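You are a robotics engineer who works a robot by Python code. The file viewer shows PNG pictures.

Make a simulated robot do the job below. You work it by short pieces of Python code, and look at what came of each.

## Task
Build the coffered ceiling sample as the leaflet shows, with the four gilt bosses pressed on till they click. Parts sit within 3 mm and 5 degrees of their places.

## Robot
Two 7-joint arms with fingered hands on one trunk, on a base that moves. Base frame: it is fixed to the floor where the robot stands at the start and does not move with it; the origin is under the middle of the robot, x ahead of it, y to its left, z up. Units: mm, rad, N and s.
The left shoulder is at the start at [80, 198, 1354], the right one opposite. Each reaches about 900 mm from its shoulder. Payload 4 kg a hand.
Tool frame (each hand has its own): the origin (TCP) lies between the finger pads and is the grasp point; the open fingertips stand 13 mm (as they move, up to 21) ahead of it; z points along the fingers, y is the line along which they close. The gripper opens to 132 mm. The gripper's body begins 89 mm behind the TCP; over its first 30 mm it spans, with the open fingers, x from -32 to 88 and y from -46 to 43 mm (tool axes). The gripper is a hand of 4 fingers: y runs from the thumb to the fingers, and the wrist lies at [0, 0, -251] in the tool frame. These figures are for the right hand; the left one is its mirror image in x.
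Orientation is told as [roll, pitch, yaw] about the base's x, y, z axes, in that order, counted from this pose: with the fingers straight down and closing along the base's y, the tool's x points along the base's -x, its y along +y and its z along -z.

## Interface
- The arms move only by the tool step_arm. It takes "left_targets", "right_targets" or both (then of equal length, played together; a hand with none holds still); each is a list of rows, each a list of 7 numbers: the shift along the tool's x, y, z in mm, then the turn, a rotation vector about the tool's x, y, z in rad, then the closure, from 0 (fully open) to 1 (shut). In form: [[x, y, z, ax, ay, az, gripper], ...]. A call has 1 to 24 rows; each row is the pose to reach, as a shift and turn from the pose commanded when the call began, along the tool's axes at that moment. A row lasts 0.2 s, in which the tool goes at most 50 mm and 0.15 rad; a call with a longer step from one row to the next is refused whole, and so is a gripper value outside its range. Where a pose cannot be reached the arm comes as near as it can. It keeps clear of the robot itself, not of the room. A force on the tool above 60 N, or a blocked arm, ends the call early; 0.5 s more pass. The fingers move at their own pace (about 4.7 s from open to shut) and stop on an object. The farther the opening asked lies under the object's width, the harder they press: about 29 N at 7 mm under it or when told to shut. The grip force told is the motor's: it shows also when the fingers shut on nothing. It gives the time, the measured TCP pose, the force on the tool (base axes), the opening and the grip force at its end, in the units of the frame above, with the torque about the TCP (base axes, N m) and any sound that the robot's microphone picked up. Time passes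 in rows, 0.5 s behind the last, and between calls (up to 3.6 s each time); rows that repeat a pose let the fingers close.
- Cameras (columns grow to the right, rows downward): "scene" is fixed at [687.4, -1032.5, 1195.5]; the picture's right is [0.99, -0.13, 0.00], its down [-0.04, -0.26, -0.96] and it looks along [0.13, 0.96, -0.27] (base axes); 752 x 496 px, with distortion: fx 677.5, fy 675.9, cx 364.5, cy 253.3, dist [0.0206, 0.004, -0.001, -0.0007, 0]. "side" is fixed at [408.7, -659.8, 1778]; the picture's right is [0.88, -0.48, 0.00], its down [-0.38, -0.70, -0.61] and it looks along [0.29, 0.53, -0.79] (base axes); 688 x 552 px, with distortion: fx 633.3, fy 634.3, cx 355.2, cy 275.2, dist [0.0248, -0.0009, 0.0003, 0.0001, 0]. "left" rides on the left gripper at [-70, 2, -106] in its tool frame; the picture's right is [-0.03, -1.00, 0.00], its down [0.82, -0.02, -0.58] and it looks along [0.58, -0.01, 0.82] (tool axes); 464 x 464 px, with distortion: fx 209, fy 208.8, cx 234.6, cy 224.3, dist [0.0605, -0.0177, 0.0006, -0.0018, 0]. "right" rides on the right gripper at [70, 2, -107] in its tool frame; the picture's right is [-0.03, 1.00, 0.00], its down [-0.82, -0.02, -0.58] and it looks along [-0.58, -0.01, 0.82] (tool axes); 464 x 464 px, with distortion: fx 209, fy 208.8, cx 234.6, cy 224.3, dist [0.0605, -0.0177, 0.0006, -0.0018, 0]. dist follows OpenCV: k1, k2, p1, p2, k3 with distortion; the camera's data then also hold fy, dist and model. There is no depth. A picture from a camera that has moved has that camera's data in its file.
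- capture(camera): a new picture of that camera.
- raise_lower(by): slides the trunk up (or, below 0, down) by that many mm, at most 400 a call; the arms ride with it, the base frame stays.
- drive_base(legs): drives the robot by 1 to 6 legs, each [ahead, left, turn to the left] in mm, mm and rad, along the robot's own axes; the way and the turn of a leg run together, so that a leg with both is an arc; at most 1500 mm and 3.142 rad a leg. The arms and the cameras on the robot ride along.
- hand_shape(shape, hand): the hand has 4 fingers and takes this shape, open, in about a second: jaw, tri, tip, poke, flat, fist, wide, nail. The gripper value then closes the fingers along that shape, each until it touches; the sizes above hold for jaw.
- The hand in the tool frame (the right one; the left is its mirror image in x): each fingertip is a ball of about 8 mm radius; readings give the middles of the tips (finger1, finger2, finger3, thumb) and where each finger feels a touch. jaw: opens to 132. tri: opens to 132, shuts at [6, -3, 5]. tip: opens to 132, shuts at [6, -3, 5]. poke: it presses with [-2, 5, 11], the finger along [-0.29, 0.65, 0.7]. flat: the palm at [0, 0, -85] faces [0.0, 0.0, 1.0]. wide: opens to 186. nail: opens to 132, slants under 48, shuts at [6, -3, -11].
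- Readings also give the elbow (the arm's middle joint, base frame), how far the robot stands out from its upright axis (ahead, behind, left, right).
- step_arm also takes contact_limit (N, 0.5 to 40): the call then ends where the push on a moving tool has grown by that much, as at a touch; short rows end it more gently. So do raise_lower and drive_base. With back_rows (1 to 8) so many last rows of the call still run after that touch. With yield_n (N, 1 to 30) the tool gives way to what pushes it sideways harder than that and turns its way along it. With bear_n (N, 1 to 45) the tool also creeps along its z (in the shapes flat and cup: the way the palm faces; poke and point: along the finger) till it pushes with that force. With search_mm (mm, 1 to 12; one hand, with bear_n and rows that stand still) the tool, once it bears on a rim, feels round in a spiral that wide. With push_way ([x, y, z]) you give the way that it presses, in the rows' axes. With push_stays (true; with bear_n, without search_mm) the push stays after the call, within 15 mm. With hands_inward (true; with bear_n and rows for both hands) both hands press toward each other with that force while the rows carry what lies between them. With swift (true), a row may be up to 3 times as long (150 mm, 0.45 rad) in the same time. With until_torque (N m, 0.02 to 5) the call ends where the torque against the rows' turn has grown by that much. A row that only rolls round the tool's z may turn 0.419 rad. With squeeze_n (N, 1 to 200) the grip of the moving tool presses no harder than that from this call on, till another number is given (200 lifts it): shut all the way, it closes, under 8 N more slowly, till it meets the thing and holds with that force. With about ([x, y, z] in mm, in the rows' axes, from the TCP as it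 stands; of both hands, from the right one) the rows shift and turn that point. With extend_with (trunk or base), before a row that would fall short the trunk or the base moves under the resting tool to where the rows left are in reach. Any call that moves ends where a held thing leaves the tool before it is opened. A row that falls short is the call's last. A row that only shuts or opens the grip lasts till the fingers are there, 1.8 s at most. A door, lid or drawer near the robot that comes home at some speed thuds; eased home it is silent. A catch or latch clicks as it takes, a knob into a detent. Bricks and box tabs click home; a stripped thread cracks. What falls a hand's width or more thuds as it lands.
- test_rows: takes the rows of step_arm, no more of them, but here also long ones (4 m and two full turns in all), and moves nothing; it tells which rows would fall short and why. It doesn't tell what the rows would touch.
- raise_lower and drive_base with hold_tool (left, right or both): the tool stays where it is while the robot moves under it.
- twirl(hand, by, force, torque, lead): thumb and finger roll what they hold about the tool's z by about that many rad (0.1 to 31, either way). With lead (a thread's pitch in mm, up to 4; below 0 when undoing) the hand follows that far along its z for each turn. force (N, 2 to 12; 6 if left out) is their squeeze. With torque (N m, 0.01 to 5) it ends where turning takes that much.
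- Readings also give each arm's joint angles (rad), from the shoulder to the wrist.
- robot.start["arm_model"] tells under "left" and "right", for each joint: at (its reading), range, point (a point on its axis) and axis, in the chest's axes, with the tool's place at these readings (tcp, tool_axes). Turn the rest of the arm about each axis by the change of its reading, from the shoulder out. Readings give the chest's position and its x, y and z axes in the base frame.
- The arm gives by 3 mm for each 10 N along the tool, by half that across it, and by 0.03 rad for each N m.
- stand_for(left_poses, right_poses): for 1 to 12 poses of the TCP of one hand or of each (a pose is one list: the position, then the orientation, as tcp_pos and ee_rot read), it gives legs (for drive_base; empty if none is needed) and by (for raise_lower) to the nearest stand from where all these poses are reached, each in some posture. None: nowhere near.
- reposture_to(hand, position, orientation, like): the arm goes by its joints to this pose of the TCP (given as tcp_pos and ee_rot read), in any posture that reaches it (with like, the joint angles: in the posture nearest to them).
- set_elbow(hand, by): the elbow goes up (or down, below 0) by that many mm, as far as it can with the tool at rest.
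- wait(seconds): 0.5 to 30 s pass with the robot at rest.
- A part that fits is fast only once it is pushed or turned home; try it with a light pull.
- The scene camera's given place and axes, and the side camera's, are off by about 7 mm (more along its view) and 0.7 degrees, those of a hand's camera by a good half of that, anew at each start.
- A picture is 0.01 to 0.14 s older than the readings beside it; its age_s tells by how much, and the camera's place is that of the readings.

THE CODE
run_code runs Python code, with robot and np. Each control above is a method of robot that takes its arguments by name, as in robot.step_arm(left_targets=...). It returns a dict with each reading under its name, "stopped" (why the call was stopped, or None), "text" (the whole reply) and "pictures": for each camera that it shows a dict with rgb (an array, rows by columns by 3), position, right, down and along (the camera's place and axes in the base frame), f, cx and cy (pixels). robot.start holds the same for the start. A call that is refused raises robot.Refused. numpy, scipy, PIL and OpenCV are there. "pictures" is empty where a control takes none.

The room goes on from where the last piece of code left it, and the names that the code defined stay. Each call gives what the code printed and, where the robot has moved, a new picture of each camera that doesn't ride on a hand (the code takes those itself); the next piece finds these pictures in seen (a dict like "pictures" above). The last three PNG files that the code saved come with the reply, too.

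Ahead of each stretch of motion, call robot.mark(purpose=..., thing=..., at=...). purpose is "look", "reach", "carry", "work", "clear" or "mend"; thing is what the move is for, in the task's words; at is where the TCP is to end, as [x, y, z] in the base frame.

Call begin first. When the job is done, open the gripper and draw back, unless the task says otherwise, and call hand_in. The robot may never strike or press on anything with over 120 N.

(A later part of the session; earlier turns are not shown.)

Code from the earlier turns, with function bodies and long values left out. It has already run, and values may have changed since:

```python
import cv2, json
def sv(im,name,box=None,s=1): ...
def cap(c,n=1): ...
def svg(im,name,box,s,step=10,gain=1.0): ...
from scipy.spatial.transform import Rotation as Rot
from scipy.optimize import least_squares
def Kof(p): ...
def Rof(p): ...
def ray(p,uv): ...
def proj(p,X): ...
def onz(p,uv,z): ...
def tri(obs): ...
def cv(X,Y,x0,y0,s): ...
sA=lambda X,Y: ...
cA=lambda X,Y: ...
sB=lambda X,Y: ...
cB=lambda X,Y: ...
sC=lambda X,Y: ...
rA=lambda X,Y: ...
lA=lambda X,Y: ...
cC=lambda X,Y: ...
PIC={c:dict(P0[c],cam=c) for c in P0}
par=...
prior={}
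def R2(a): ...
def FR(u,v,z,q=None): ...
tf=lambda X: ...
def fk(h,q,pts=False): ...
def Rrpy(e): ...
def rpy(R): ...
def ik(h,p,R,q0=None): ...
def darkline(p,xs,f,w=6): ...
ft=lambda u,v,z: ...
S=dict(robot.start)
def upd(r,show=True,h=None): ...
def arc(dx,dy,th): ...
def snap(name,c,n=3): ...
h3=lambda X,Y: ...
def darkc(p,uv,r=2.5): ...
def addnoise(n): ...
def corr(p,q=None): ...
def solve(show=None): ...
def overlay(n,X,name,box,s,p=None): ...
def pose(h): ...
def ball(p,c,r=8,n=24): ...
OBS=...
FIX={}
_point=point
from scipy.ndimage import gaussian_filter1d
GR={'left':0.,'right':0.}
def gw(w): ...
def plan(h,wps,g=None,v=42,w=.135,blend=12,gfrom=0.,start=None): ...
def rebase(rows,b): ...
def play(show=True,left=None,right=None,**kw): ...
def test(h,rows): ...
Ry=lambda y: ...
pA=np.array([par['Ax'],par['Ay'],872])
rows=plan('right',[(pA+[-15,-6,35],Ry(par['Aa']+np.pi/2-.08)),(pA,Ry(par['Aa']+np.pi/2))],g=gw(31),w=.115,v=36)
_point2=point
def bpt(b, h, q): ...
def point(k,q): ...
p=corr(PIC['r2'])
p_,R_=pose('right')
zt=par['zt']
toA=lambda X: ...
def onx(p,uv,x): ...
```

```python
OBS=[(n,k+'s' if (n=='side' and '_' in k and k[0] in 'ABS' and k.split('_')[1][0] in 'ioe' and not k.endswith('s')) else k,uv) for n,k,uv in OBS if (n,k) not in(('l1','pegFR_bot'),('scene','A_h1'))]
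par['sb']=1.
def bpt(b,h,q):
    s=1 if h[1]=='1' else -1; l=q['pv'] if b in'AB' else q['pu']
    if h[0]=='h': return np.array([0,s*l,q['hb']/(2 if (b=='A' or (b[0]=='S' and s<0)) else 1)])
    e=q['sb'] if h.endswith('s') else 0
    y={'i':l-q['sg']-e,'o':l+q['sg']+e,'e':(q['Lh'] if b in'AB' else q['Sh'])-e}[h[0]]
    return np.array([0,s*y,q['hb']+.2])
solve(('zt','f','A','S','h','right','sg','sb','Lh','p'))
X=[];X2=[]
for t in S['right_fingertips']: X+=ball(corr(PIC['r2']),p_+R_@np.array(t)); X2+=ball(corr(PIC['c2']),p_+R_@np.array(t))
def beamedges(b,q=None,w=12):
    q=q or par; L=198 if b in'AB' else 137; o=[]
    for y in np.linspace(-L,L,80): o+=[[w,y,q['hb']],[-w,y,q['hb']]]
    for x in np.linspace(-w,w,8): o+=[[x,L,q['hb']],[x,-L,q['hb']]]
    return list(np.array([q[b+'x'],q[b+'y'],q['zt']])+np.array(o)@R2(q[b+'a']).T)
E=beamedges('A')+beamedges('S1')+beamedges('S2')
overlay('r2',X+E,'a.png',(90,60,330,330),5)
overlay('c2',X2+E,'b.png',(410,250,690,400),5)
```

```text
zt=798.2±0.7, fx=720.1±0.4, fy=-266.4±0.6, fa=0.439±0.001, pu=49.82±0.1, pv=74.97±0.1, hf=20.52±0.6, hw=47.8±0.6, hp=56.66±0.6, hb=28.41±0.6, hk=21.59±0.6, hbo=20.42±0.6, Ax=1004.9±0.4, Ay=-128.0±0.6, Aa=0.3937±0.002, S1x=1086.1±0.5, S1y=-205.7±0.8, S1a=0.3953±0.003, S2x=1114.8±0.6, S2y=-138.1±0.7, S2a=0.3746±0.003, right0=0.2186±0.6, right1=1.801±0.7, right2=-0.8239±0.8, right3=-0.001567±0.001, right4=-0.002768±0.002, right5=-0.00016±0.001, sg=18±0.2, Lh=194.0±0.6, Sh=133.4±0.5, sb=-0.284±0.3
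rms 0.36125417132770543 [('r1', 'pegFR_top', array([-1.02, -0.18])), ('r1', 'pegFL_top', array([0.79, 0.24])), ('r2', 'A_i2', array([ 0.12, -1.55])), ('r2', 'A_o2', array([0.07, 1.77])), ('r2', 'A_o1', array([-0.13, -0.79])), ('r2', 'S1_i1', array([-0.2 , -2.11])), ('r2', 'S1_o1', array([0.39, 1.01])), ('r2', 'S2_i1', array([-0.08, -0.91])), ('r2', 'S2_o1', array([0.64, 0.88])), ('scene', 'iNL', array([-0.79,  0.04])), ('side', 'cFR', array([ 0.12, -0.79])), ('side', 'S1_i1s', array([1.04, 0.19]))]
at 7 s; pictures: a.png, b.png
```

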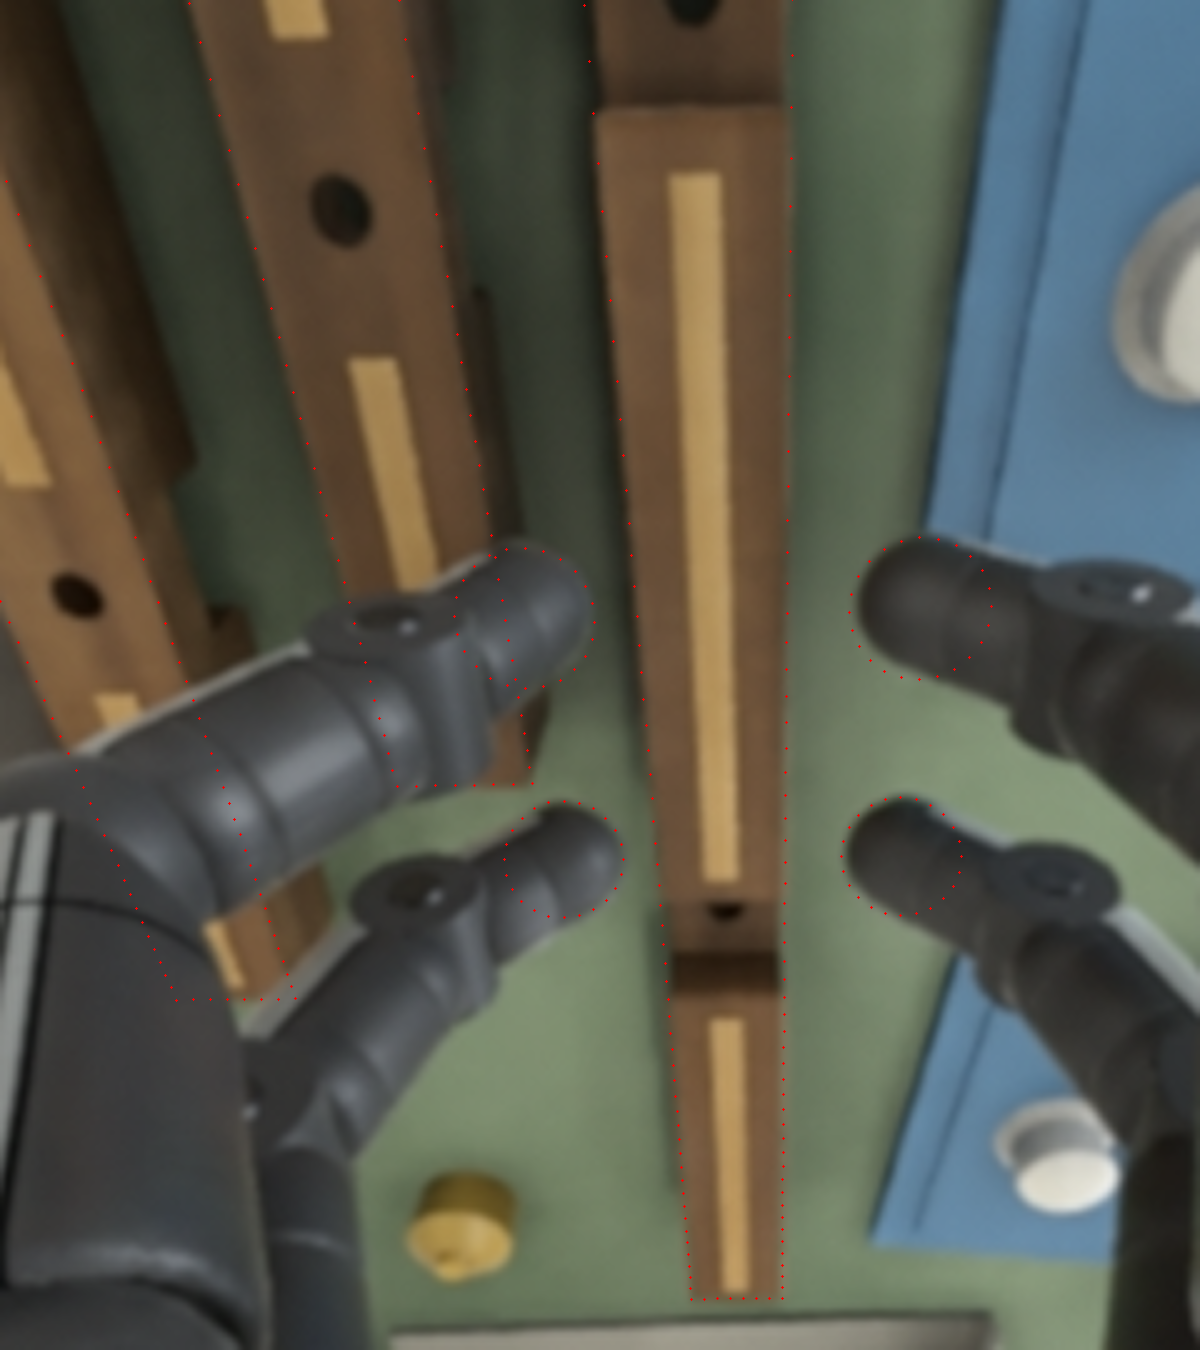

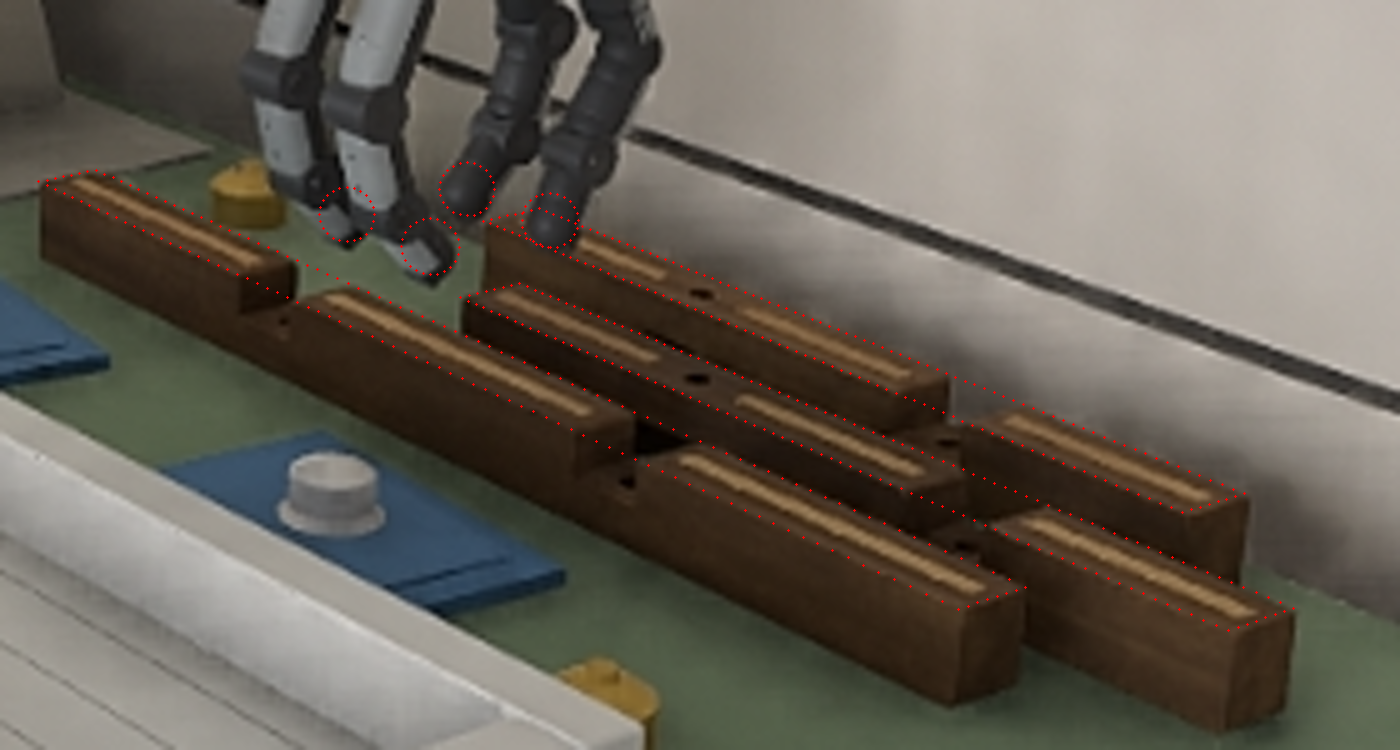

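```python
def gn(res,x0,nobs,iters=8,c=1.5):
    x=np.array(x0,float)
    for it in range(iters):
        r=res(x)
        if it%3==0:
            J=np.empty((len(r),len(x)))
            for j in range(len(x)):
                y=x.copy();y[j]+=1e-5;J[:,j]=(res(y)-r)/1e-5
        d=np.zeros(len(x))
        for k in range(10):
            rr=r+J@d; w=np.ones(len(r)); w[:nobs]=1/np.sqrt(1+(rr[:nobs]/c)**2)
            Hh=J.T@(J*w[:,None])+1e-6*np.eye(len(x)); d=-np.linalg.solve(Hh,J.T@(w*r))
        x=x+d
    return x,res(x),np.sqrt(np.diag(np.linalg.inv(Hh)))
def solve(show=None):
    for n in PIC: PIC[n]['name']=n
    ks=list(par); used=sorted({o[0] for o in OBS}); G={n:[o for o in OBS if o[0]==n] for n in used}; OO=[o for n in used for o in G[n]]
    UV={n:np.array([o[2] for o in G[n]]) for n in used}; names={o[1] for o in OBS}
    def res(x):
        q=dict(zip(ks,x)); PT={k:point(k,q) for k in names}
        r=[((proj(corr(PIC[n],q),np.array([PT[o[1]] for o in G[n]]))-UV[n])/0.3).ravel() for n in used]
        return np.r_[np.concatenate(r),[(q[k]-m)/s for k,(m,s) in prior.items()]]
    x,f,sd=gn(res,[par[k] for k in ks],2*len(OO),6)
    par.update(zip(ks,x))
    print(', '.join(f'{k}={v:.4g}±{e:.1g}' if abs(v)<100 else f'{k}={v:.1f}±{e:.1g}' for k,v,e in zip(ks,x,sd) if not k.startswith('n_') and (show is None or k.startswith(show))))
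    e=f[:2*len(OO)].reshape(-1,2)*.3
    print('rms',e.std(),[(o[0],o[1],x) for o,x in zip(OO,e) if np.abs(x).max()>.8])
solve(('zt','f','A','S','h','right','sg','sb','Lh','p'))
zt=par['zt']; print(toA(pose('right')[0]))
inB=lambda b,x,y,z:np.array([par[b+'x'],par[b+'y'],par['zt']+par['hb']-28])+R2(par[b+'a'])@np.array([x,y,z],float)
RA=Ry(par['Aa']+np.pi/2)
r=play(right=plan('right',[(inB('A',-2,0,50),RA),(inB('A',-2,0,30),RA),(inB('A',-5,0,25),RA)],v=9,blend=1),contact_limit=5)
snap('r3','right'); sv(PIC['r3'],'a.png',(0,0,464,370),3); print(toA(pose('right')[0]))
```

```text
zt=798.1±0.6, fx=720.0±0.3, fy=-266.4±0.6, fa=0.4391±0.001, pu=49.83±0.1, pv=74.98±0.1, hf=20.57±0.6, hw=47.85±0.6, hp=56.71±0.6, hb=28.35±0.6, hk=21.54±0.5, hbo=20.39±0.6, Ax=1004.9±0.4, Ay=-127.9±0.6, Aa=0.3939±0.002, S1x=1086.1±0.5, S1y=-205.6±0.7, S1a=0.3955±0.003, S2x=1114.8±0.5, S2y=-138.0±0.7, S2a=0.3748±0.003, right0=0.2224±0.5, right1=1.786±0.6, right2=-0.9717±0.6, right3=-0.001497±0.001, right4=-0.002748±0.002, right5=-0.0003426±0.001, sg=18.02±0.1, Lh=194.0±0.5, Sh=133.4±0.4, sb=-0.3045±0.2
rms 0.3627449416682164 [('r1', 'pegFR_top', array([-0.99, -0.16])), ('r2', 'A_i2', array([ 0.12, -1.52])), ('r2', 'A_o2', array([0.07, 1.68])), ('r2', 'S1_i1', array([-0.22, -2.18])), ('r2', 'S1_o1', array([0.4 , 1.03])), ('r2', 'S2_i1', array([-0.1 , -0.95])), ('r2', 'S2_o1', array([0.64, 0.9 ])), ('side', 'S1_i1s', array([1.04, 0.19]))]
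[-3.16  1.39 75.66]
right pos [1001.2, -129.0, 824.3] tf [ 874.28 -504.66] rot [-0.005, 0.001, 1.966] F [0.3, 0.4, 3.2] T [0.08, -0.11, -0.01] w 31.1 0.0
t 9.4 stopped None {'right_touch': [None, None, [-17.9, -41.5, -2.9], None], "right joints allow a turn about the tool's z of": [3.491, -2.618]}
[-3.81  0.36 26.16]
at 9 s; pictures: scene, side, a.png
```

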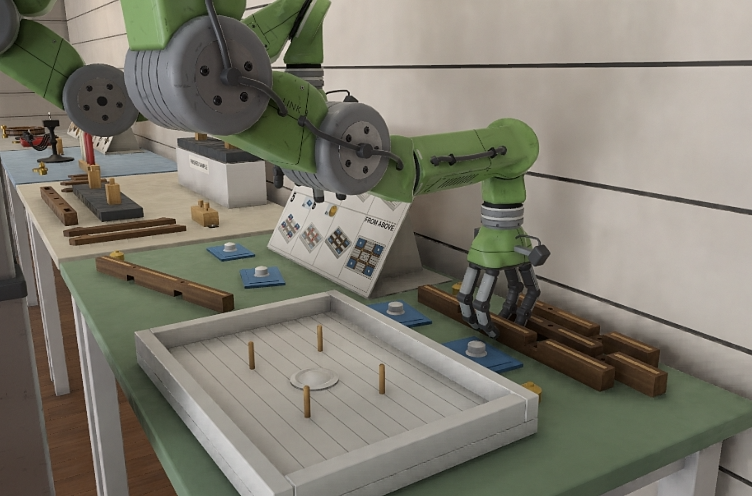

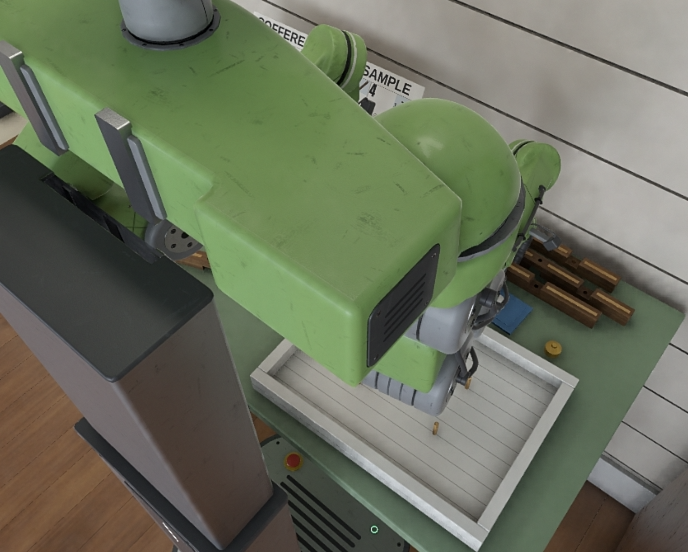

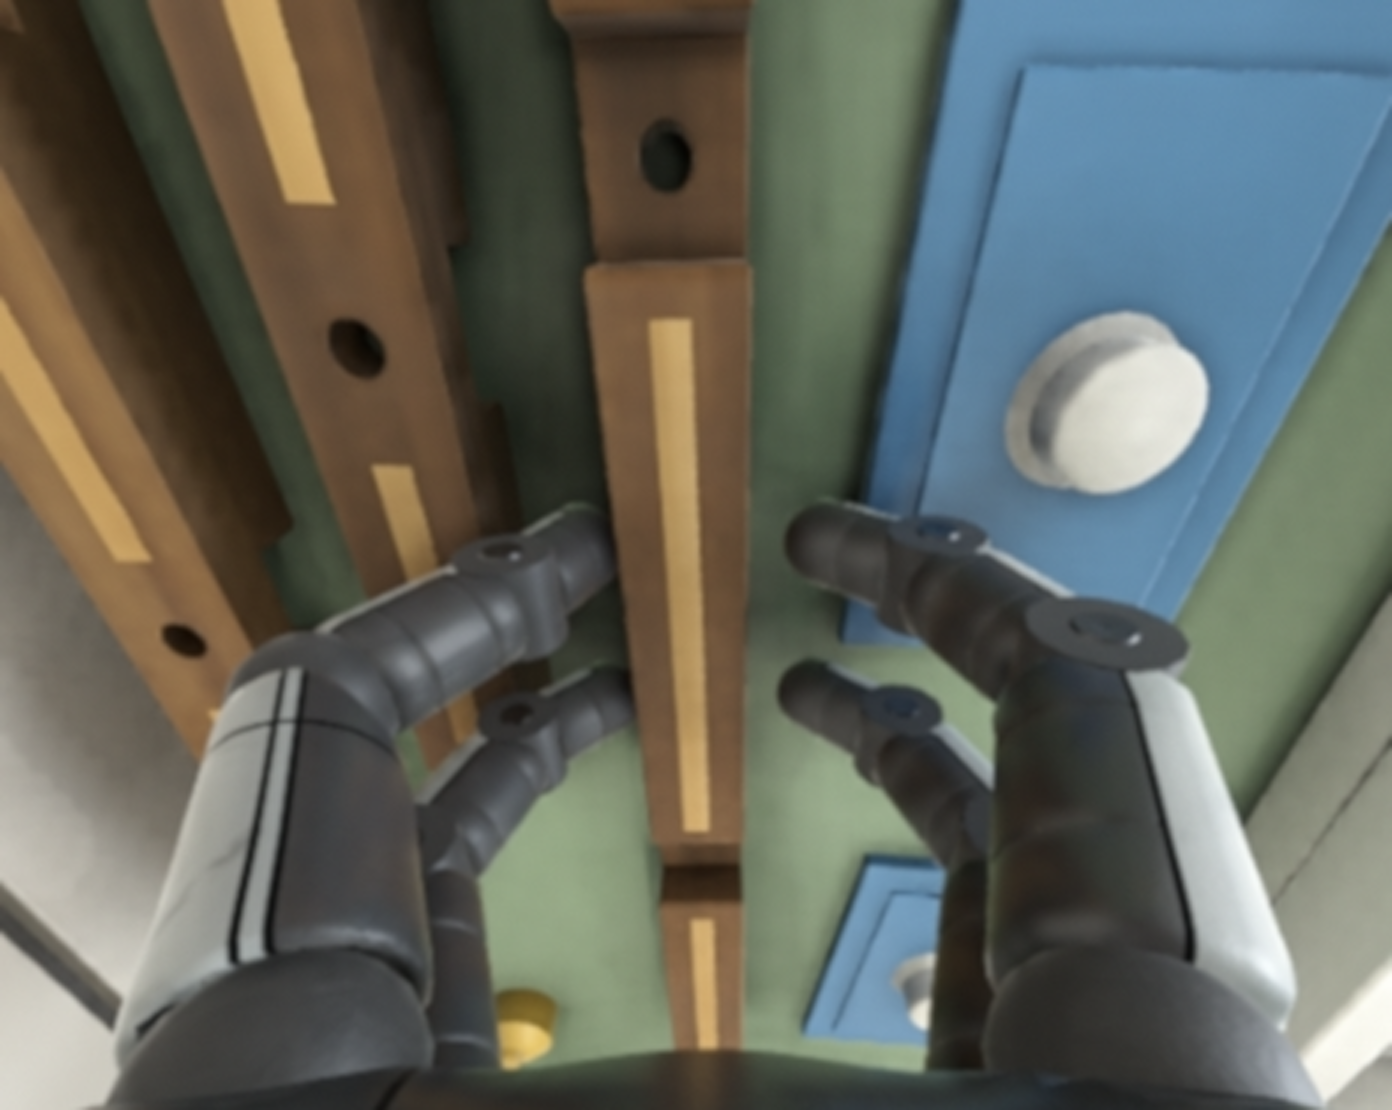

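```python
def grip(h,g,n=1,**kw): return play(**{h:[[0,0,0,0,0,0,g]]*n},**kw)
r=grip('right',gw(14),2); print(S['right_fingertips'])
if 19<S['right_gripper_width']<26:
    tgt=FR(50,0,0); tgt[2]=890; Rf=Ry(par['fa']+np.pi/2); p_,R_=pose('right')
    rows=plan('right',[(np.r_[p_[:2]+[-3,-1],862],R_),(np.r_[p_[:2]+[-50,-22],900],R_),(tgt+[20,10,10],Rf),(tgt,Rf)],v=34,blend=10)
    if 'every row' in test('right',rows):
        robot.mark(purpose='carry',thing='long beam with notches up',at=[*map(float,tgt[:2]),844])
        r=play(right=rows); print(tgt,par['fa']+np.pi/2,S['right_joint angles'])
snap('r4','right'); sv(PIC['r4'],'a.png',(0,0,464,370),3)
snap('c4','scene'); sv(PIC['c4'],'b.png',(230,250,500,430),5)
```

```text
right pos [1000.3, -130.0, 823.4] tf [ 873.06 -505.24] rot [-0.003, 0.001, 1.967] F [0.6, 0.6, -0.2] T [0.03, -0.05, 0.02] w 23.0 28.6
t 11.3 stopped None {'left_mean force': [-0.04, 0.11, -0.14], 'right_mean force': [-0.05, 0.27, 1.03], 'right_touch': [[17.6, 10.6, 3.7], [-18.3, 10.9, 4.4], [-17.5, -13.5, 3.6], [17.9, -13.5, 4.1]], "right joints allow a turn about the tool's z of": [3.491, -2.618]}
[[18.7, 15.9, 4.2], [-18.0, 15.2, 3.7], [-18.1, -18.0, 3.8], [18.1, -17.1, 4.2]]
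12 every row is in reach
right fingertips at the last pose, as now bent (base frame): [[759.0, -268.0, 888.0], [744.0, -235.0, 889.0], [774.0, -221.0, 888.0], [788.0, -254.0, 888.0]]
right pos [764.2, -245.7, 892.0] tf [ 610.61 -521.08] rot [0.003, 0.001, 2.007] F [-0.3, -0.4, -1.6] T [-0.04, -0.01, -0.02] w 23.0 29.1
t 14.8 stopped None {'right_touch': [[18.1, 10.9, 3.9], [-18.5, 10.3, 3.3], [-19.0, -13.1, 4.1], [17.9, -12.8, 4.2]], "right joints allow a turn about the tool's z of": [3.84, -2.443]}
[ 765.27 -245.18  890.  ] 2.0098851106975997 [-0.367, -1.004, 1.141, 1.696, 2.286, 2.323, -0.532]
at 15 s; pictures: scene, side, a.png, b.png
```

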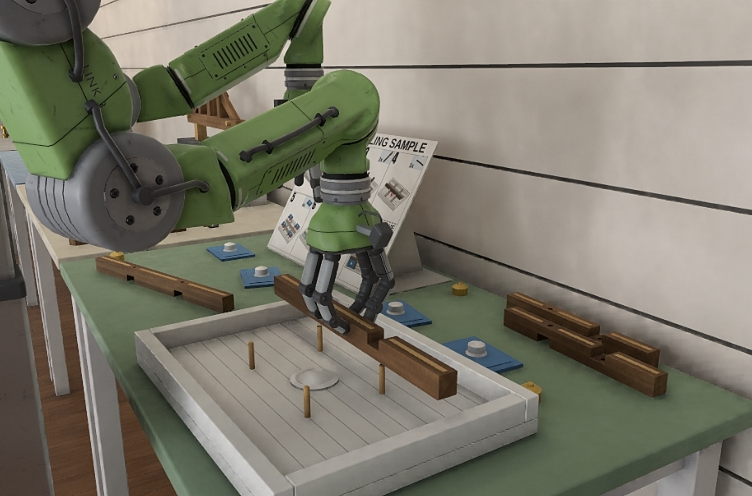

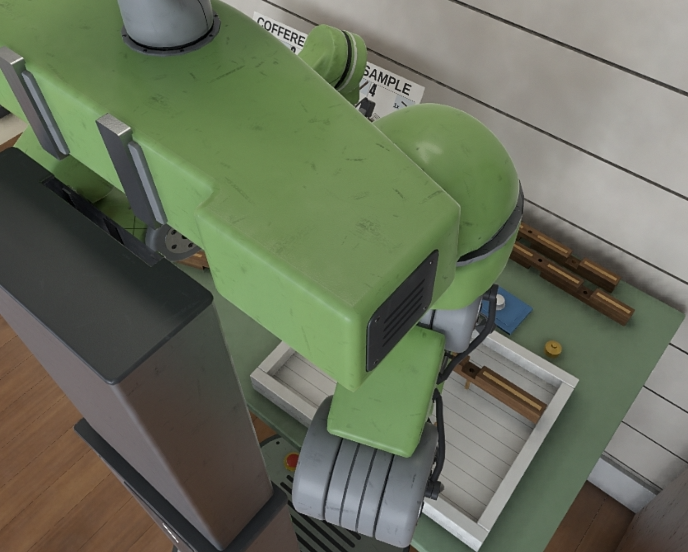

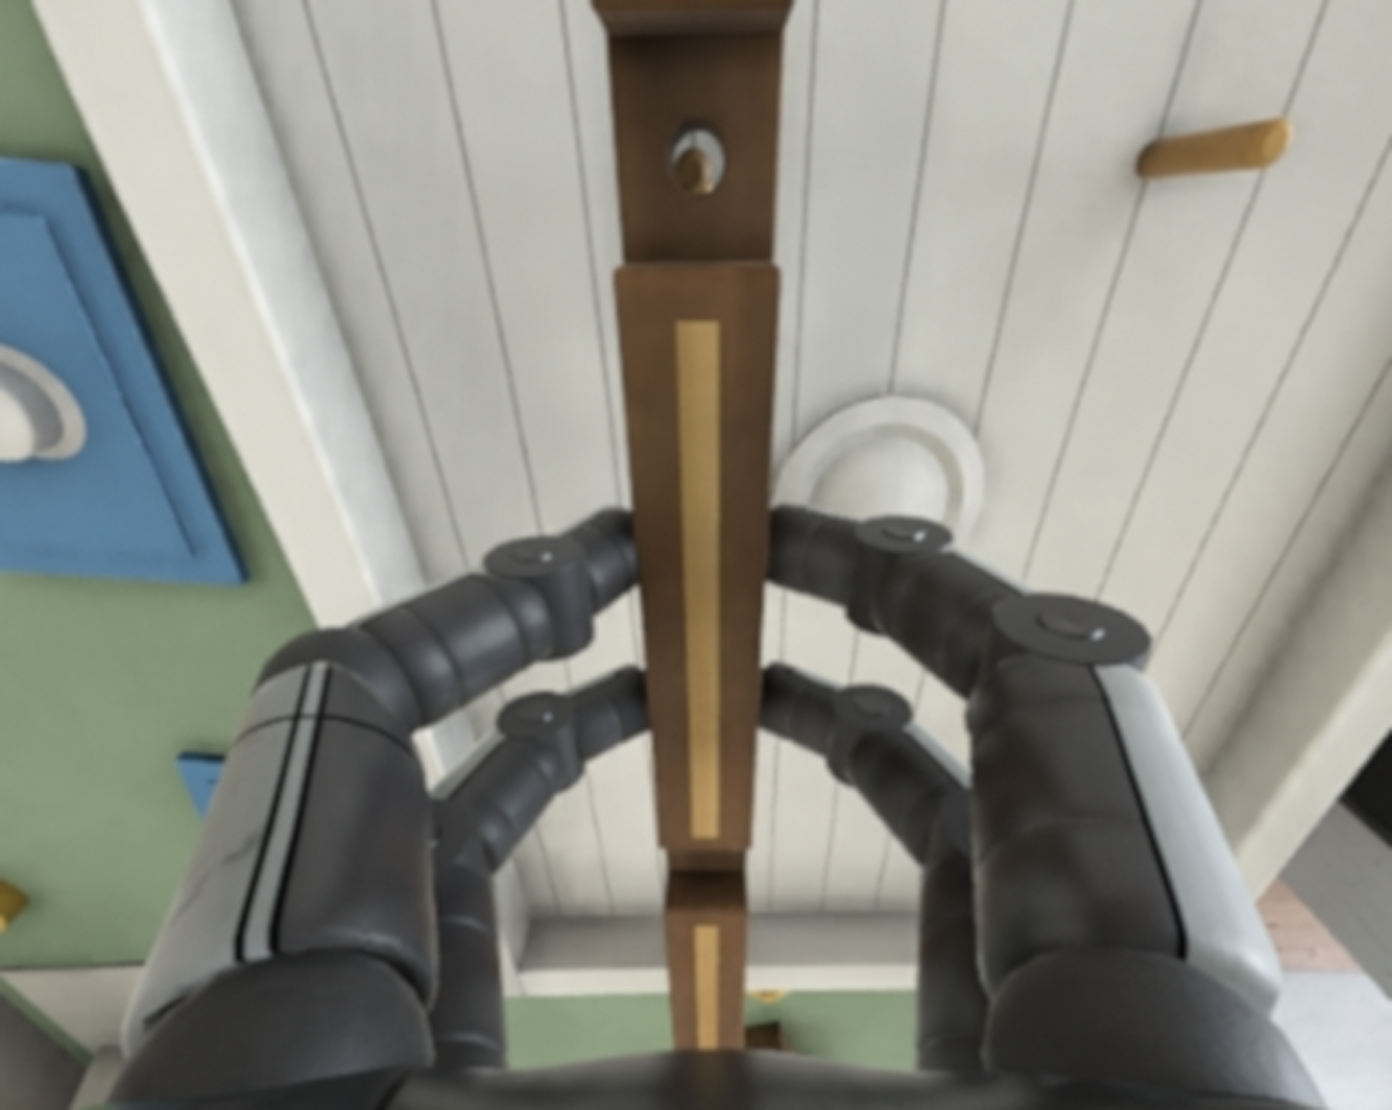

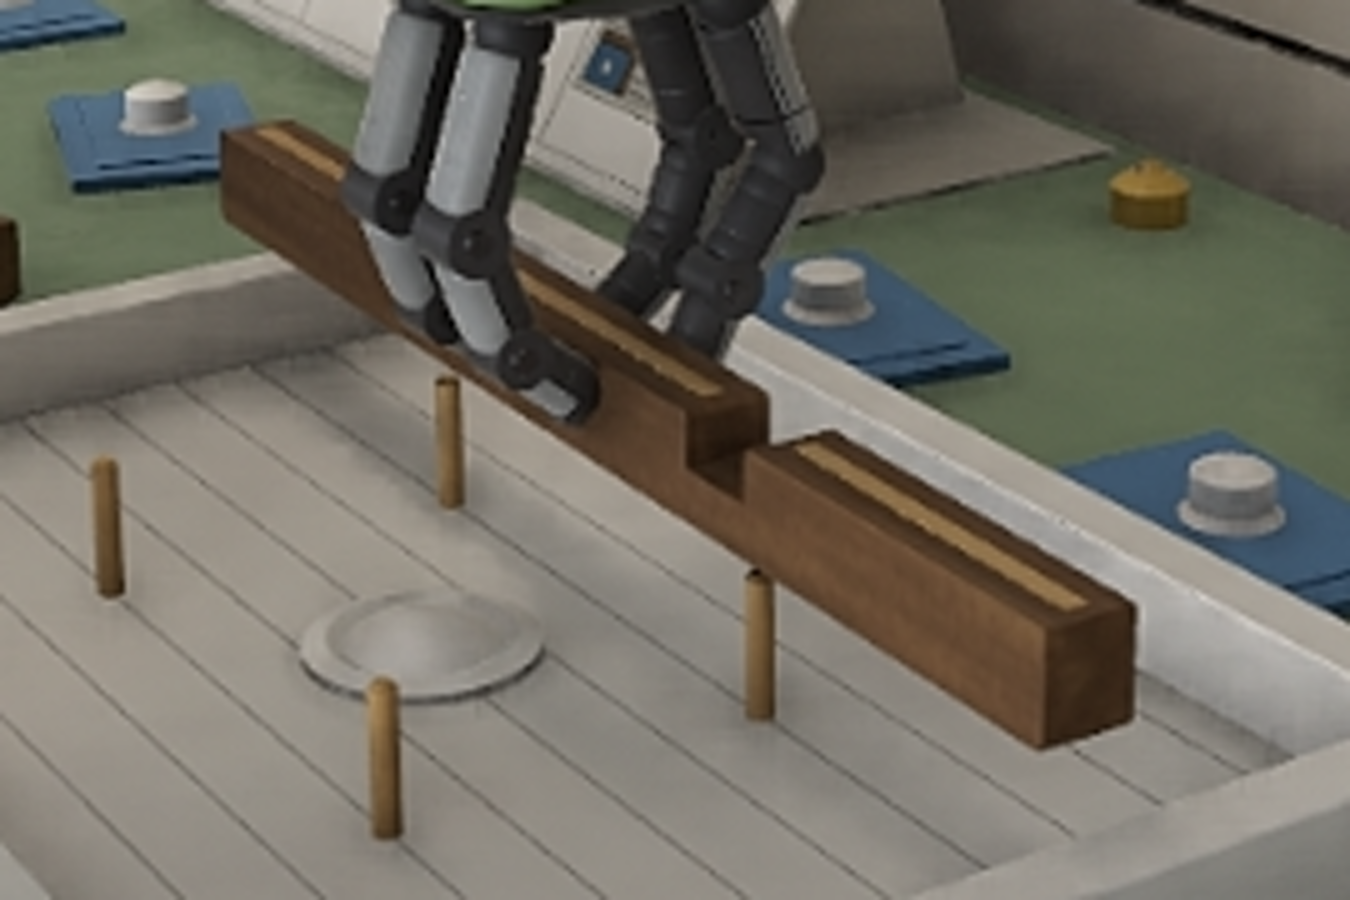

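```python
par['sg2']=17.
def bpt(b,h,q):
    s=1 if h[1]=='1' else -1; l=q['pv'] if b in'AB' else q['pu']; up=(b=='A' or (b[0]=='S' and s<0))
    if h[0]=='h': return np.array([0,s*l,q['hb']/(2 if up else 1)])
    e=q['sb'] if h.endswith('s') else 0; g=q['sg'] if up else q['sg2']
    y={'i':l-g-e,'o':l+g+e,'e':(q['Lh'] if b in'AB' else q['Sh'])-e}[h[0]]
    return np.array([0,s*y,q['hb']+.2])
toF=lambda X:R2(-par['fa'])@(np.array(X)-[par['fx'],par['fy'],par['zt']])
_point3=point
par['lsp']=25.
def point(k,q):
    if k.startswith('ln:'): _,i,v=k.split(':'); return FR(int(i)*q['lsp'],float(v),q['hf'],q)
    return _point3(k,q)
def addlines(n,lst):
    p=corr(PIC[n]); g=p['rgb'].astype(np.float32).mean(2); out=[]
    for i,v in lst:
        k=f'ln:{i}:{v}'; a=proj(p,point(k,par)); b=proj(p,point(f'ln:{i}:{v+2}',par)); t=(b-a)/np.linalg.norm(b-a); nn=np.array([-t[1],t[0]])
        if not(6<a[0]<458 and 6<a[1]<340): continue
        s_,t_=np.meshgrid(np.arange(-5,5.01,.25),np.arange(-4,4.1,1)); XY=a+s_[...,None]*nn+t_[...,None]*t
        pr=cv2.remap(g,XY[...,0].astype(np.float32),XY[...,1].astype(np.float32),cv2.INTER_CUBIC)
        if pr.min()<95: continue
        pr=pr.mean(0); pr=np.linspace(pr[0],pr[-1],len(pr))-pr
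        if pr.max()<6: continue
        w=np.clip(pr-pr.max()*.5,0,None); o=(w*s_[0]).sum()/w.sum(); OBS.append((n,k,tuple(a+o*nn),nn)); out.append((i,v,round(float(o),1)))
    print('lines',out)
def solve(show=None):
    for n in PIC: PIC[n]['name']=n
    ks=list(par); used=sorted({o[0] for o in OBS}); G={n:[o for o in OBS if o[0]==n] for n in used}; OO=[o for n in used for o in G[n]]
    UV={n:np.array([o[2] for o in G[n]]) for n in used}; names={o[1] for o in OBS}
    WW={n:np.array([np.outer(o[3],o[3]) if len(o)>3 else np.eye(2) for o in G[n]]) for n in used}
    def res(x):
        q=dict(zip(ks,x)); PT={k:point(k,q) for k in names}
        r=[(np.einsum('nij,nj->ni',WW[n],proj(corr(PIC[n],q),np.array([PT[o[1]] for o in G[n]]))-UV[n])/0.3).ravel() for n in used]
        return np.r_[np.concatenate(r),[(q[k]-m)/s for k,(m,s) in prior.items()]]
    x,f,sd=gn(res,[par[k] for k in ks],2*len(OO),3)
    par.update(zip(ks,x))
    print(', '.join(f'{k}={v:.4g}±{e:.1g}' if abs(v)<100 else f'{k}={v:.1f}±{e:.1g}' for k,v,e in zip(ks,x,sd) if (show is None or k.startswith(show))))
    e=f[:2*len(OO)].reshape(-1,2)*.3
    print('rms',e.std(),[(o[0],o[1],x) for o,x in zip(OO,e) if np.abs(x).max()>.9])
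addnoise('r4');addnoise('r3')
for k,uv in {'pegNR_top':(1273,143),'pegNR_bot':(1151,162),'pegFR_top':(693,172),'iFL':(518,967)}.items(): OBS.append(('r4',k,h3(*uv)))
for k,uv in {'S1_h1':(357,348),'S2_h1':(184,640),'S1_i1':(311,204),'S1_o1':(392,466),'S2_i1':(133,561),'knob4':(1132,416)}.items(): OBS.append(('r3',k,h3(*uv)))
addlines('r4',[(i,v) for i in range(-4,5) if i!=2 for v in(-95,-45,130)])
solve(('zt','f','S','h','right','sg','lsp','p','n_r4'))
def held(b,obs,p0,a0,roll_sd=.03):
    cams={n:corr(PIC[n]) for n,_,_ in obs}
    def res(x):
        R=R2(a0)@Rot.from_rotvec(x[3:]).as_matrix()
        return np.r_[np.concatenate([(proj(cams[n],p0+x[:3]+R@(bpt(b,k,par) if isinstance(k,str) else np.array(k)))-uv)/(.3 if n[0] in'rl' else 1.) for n,k,uv in obs]),x[4]/roll_sd]
    s=least_squares(res,np.zeros(6)); x=s.x; R=R2(a0)@Rot.from_rotvec(x[3:]).as_matrix(); c=p0+x[:3]; l=par['pv'] if b in'AB' else par['pu']
    print('resid',s.fun); print('centre in frame',toF(c),'pitch,roll,yaw (mrad)',x[3:]*1e3,'holes',toF(c+R@[0,l,0]),toF(c+R@[0,-l,0])); return c,R
c4=lambda X,Y:cv(X,Y,230,250,5)
cb,Rb=held('A',[('r4','h2',h3(697,161)),('r4','i2',h3(698,321)),('r4','i1',h3(704,837)),('r4','o1',h3(706,926)),('c4','e1',c4(267,129)),('c4','e2',c4(1076,606)),('c4','o2',c4(806,445)),('c4','i2',c4(714,393)),('c4',[-12,-198,0],c4(1043,750)),('c4',[12,-198,0],c4(1136,720)),('c4',[-12,-198,28],c4(1046,627)),('c4',[12,-198,28],c4(1138,602))],FR(50,0,68),par['fa'])
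print('tcp',toF(pose('right')[0]))
```

```text
lines [(-4, -45, -0.5), (-3, -95, -0.5), (-3, -45, -0.4), (-2, -95, -0.5), (-2, -45, -0.4), (-1, -95, -0.6), (-1, -45, -0.5), (0, -95, -0.6), (0, -45, -0.4), (0, 130, -0.1), (1, -95, -0.5), (1, -45, -0.5), (1, 130, 0.1), (3, -95, -0.7), (3, -45, -0.4), (4, -95, -0.7), (4, -45, -0.4), (4, 130, 0.3)]
zt=798.0±0.6, fx=720.0±0.3, fy=-266.5±0.4, fa=0.4384±0.001, pu=49.94±0.09, pv=74.94±0.1, hf=20.43±0.6, hw=47.78±0.5, hp=56.91±0.6, hb=28.46±0.6, hk=21.75±0.5, hbo=20.48±0.6, S1x=1086.8±0.4, S1y=-205.5±0.5, S1a=0.3927±0.003, S2x=1115.2±0.5, S2y=-138.5±0.6, S2a=0.3783±0.002, right0=0.2945±0.4, right1=1.357±0.4, right2=-0.6837±0.4, right3=-0.002759±0.001, right4=-0.003201±0.001, right5=-0.0002794±0.001, sg=18.68±0.08, Sh=133.2±0.4, sg2=17.13±0.07, lsp=25.01±0.06, n_r40=-0.202±0.3, n_r41=0.04939±0.3, n_r42=-0.326±0.3, n_r43=0.0001278±0.001, n_r44=0.0005735±0.001, n_r45=-0.001438±0.001
rms 0.3131555029566631 [('r1', 'pegFR_top', array([-1.02, -0.18])), ('r1', 'pegFL_top', array([0.91, 0.24])), ('r2', 'S1_h1', array([-1.04,  0.43])), ('r2', 'knob4', array([ 1.23, -0.17])), ('r3', 'S1_h1', array([0.94, 0.17])), ('r3', 'S1_o1', array([ 1.73, -0.36])), ('r4', 'pegNR_bot', array([ 0.19, -1.16]))]
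resid [-0.44 -2.1  -0.26  2.42  0.69 -0.07 -0.4  -0.37 -1.37 -0.75  0.25 -0.08 -0.94 -0.34 -0.21 -0.33 -0.66  1.43 -0.66  1.43 -0.63  0.69 -0.25  0.07
  0.12]
centre in frame [50.39 -0.32 68.42] pitch,roll,yaw (mrad) [  3.6    3.7  -20.17] holes [51.9  74.61 68.69] [ 48.88 -75.24  68.15]
tcp [48.87  0.1  94.01]
at 15 s; pictures: none, as the robot has not moved
```

```python
def insert_rows(h,c,R,ct,Rt,d1,d2,step=5):
    """bring held thing (c,R) over (ct,Rt) while sinking d1, then on down to d2"""
    p_,R_=pose(h); dR=Rt@R.T; c1=np.r_[ct[:2],c[2]]; p1=c1+dR@(p_-c); rv=Rot.from_matrix(R_.T@dR@R_).as_rotvec(); rows=[]
    zs=[d1*.3,d1*.6,d1]+list(np.linspace(d1,d2,int(np.ceil((d2-d1)/step))+1)[1:])
    for i,z in enumerate(zs):
        t=min(1,(i+1)/2); rows.append([*map(float,R_.T@((p1-p_)*t-[0,0,z])),*map(float,rv*t),GR[h]])
    return rows
r=play(right=insert_rows('right',cb,Rb,FR(50,0,0),R2(par['fa']),7,49.5),contact_limit=8)
print(toF(pose('right')[0]))
snap('r5','right'); sv(PIC['r5'],'a.png',(0,0,464,370),3)
snap('c5','scene'); sv(PIC['c5'],'b.png',(230,270,500,450),5)
```

```text
right pos [764.9, -245.3, 844.2] tf [ 611.41 -520.98] rot [-0.002, 0.004, 2.03] F [-1.8, -0.9, 0.6] T [-0.03, -0.01, -0.05] w 22.9 28.9
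t 17.5 stopped None {'right_touch': [[19.3, 10.6, 3.7], [-18.5, 11.3, 3.9], [-19.2, -12.9, 2.6], [17.4, -13.7, 4.3]], "right joints allow a turn about the tool's z of": [3.491, -2.618]}
[49.67  0.17 46.21]
at 18 s; pictures: scene, side, a.png, b.png
```

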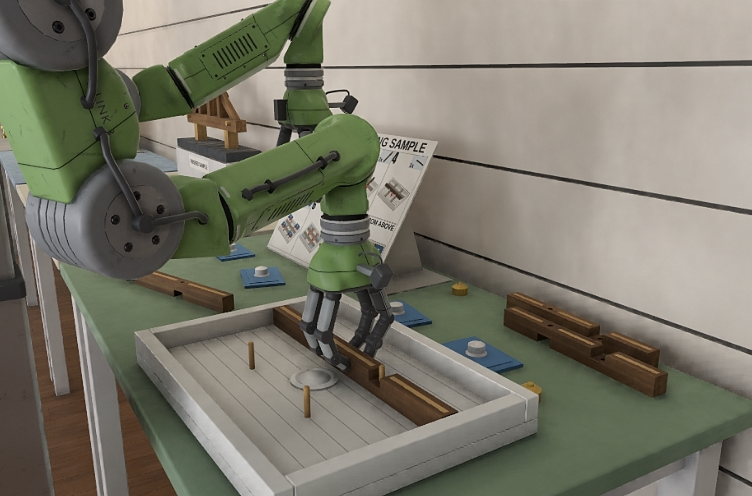

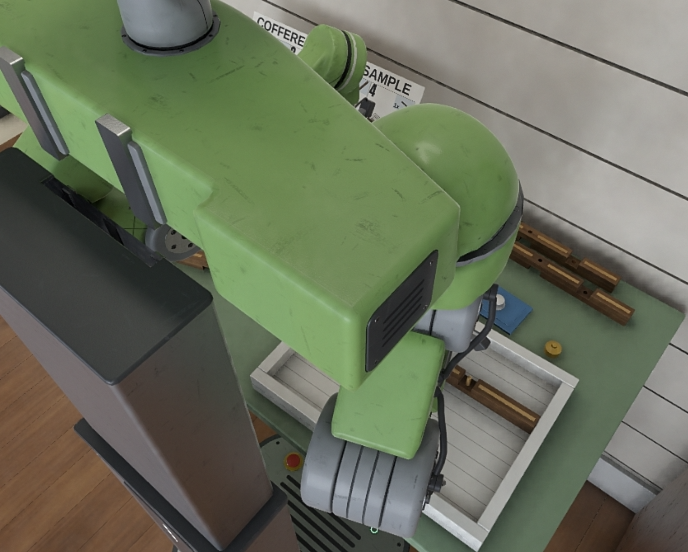

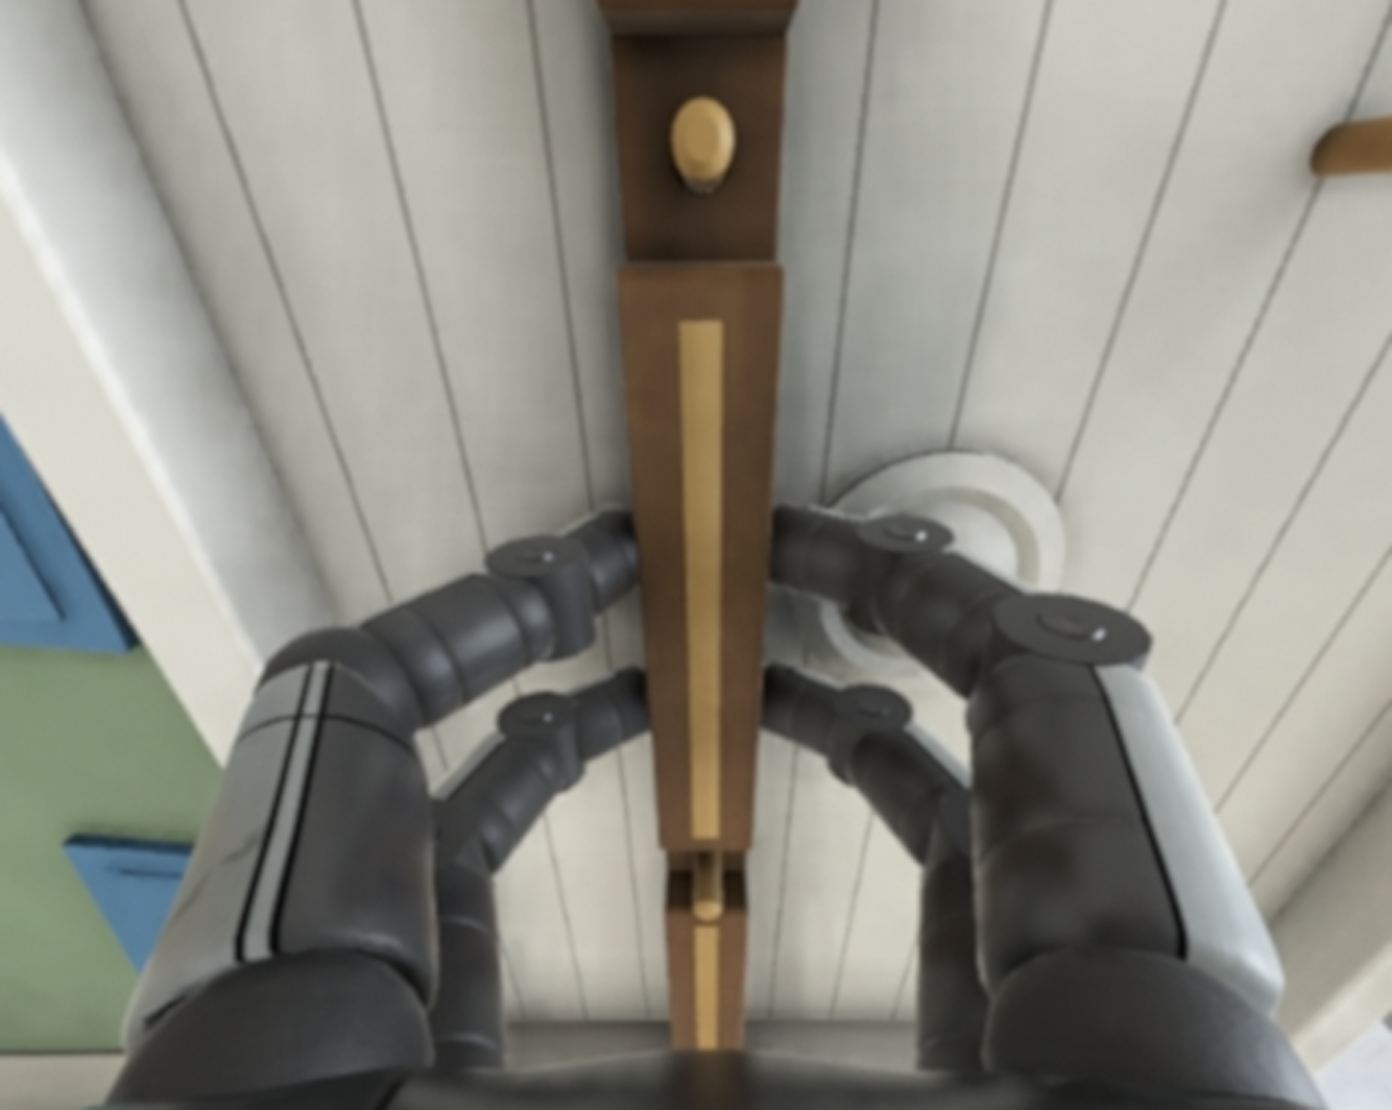

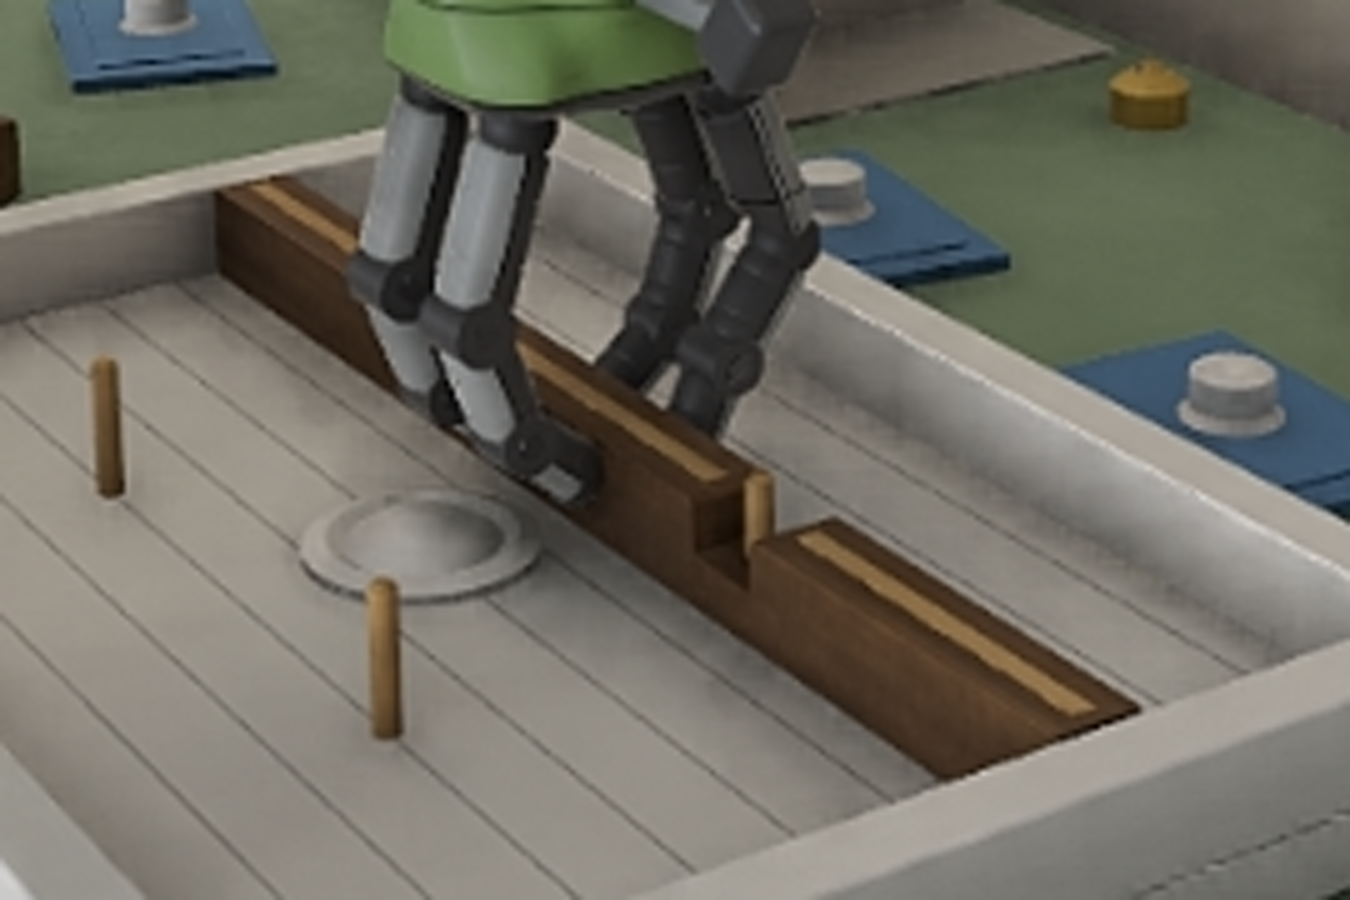

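```python
addnoise('r5')
for k,uv in {'pegFR_top':(703,137),'pegFL_top':(707,911)}.items(): OBS.append(('r5',k,h3(*uv)))
addlines('r5',[(i,v) for i in range(-4,5) if i!=2 for v in(-90,-45,130)])
OBS=[o for o in OBS if not(o[0]=='r3' and o[1].startswith('S1'))]
solve(('zt','f','S','h','right','p'))
r=play(right=[[0,0,1,0,0,0,GR['right']],[0,0,2.2,0,0,0,GR['right']]]); print(toF(pose('right')[0]))
if S['right_wrist_force'][2]>3:
    robot.mark(purpose='clear',thing='long beam with notches up',at=[765,-245,885])
    grip('right',gw(31))
    p_,R_=pose('right'); R1=Ry(par['S1a']+np.pi/2); t=inB('S1',-1.5,0,56)
    rows=plan('right',[(p_+[0,0,45],R_),(inB('S1',-25,0,85),R1),(t,R1)],v=42,blend=10)
    if 'every row' in test('right',rows):
        robot.mark(purpose='reach',thing='first short beam',at=[*map(float,t[:2]),824])
        play(right=rows); print(t)
snap('r6','right'); sv(PIC['r6'],'a.png',(0,0,464,370),3)
```

```text
lines [(-2, -45, 1.2), (-1, -90, 1.3), (-1, -45, 1.0), (0, -90, 1.2), (0, -45, 0.9), (0, 130, 0.4), (1, -90, 1.0), (1, -45, 0.8), (1, 130, 0.4), (3, -90, 0.9), (3, -45, 0.8), (3, 130, 0.6), (4, -90, 0.9), (4, -45, 0.9), (4, 130, 0.8)]
zt=798.2±0.6, fx=720.2±0.3, fy=-266.3±0.4, fa=0.439±0.001, pu=49.9±0.08, pv=74.88±0.1, hf=20.41±0.6, hw=47.78±0.5, hp=56.88±0.5, hb=28.59±0.6, hk=21.63±0.5, hbo=20.48±0.6, S1x=1086.2±0.4, S1y=-205.5±0.5, S1a=0.3969±0.003, S2x=1114.8±0.4, S2y=-138.3±0.5, S2a=0.3769±0.002, right0=-0.1396±0.4, right1=2.039±0.4, right2=-0.385±0.4, right3=-0.001461±0.001, right4=-0.001396±0.001, right5=-0.0002286±0.001, Sh=133.0±0.4
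rms 0.25834136269470304 [('r1', 'pegFL_top', array([0.99, 0.25])), ('r4', 'pegNR_bot', array([ 0.12, -1.07])), ('r4', 'iFL', array([0.03, 1.08]))]
right pos [765.0, -245.3, 843.9] tf [ 611.5  -521.02] rot [-0.005, 0.004, 2.03] F [-2.4, -3.4, 8.4] T [-0.05, 0.04, 0.02] w 23.0 29.2
t 18.2 stopped None {'right_touch': [[19.4, 11.5, 3.7], [-18.1, 11.4, 3.5], [-19.1, -13.1, 3.3], [18.0, -12.0, 4.1]], "right joints allow a turn about the tool's z of": [3.491, -2.618]}
[49.47  0.01 45.74]
right pos [764.9, -245.1, 850.3] tf [ 611.49 -520.8 ] rot [-0.003, 0.004, 2.03] F [-0.2, 0.7, -0.2] T [0.01, -0.02, 0.01] w 30.0 0.0
t 20.8 stopped None {'left_mean force': [0.09, 0.17, -0.14], 'right_mean force': [-0.35, -0.34, -0.66], 'right_touch': [None, None, [-18.6, -13.2, 4.1], None], "right joints allow a turn about the tool's z of": [3.665, -2.618]}
11 every row is in reach
right fingertips at the last pose, as now bent (base frame): [[1072.0, -231.0, 839.0], [1059.0, -197.0, 840.0], [1097.0, -181.0, 840.0], [1112.0, -215.0, 840.0]]
right pos [1084.0, -205.1, 843.7] tf [ 921.38 -606.78] rot [0.01, -0.002, 1.963] F [0.1, -0.7, -0.2] T [0.0, 0.04, -0.02] w 30.1 0.1
t 23.5 stopped None {"right joints allow a turn about the tool's z of": [3.665, -2.443]}
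[1084.84 -206.06  854.74]
at 23 s; pictures: scene, side, a.png
```

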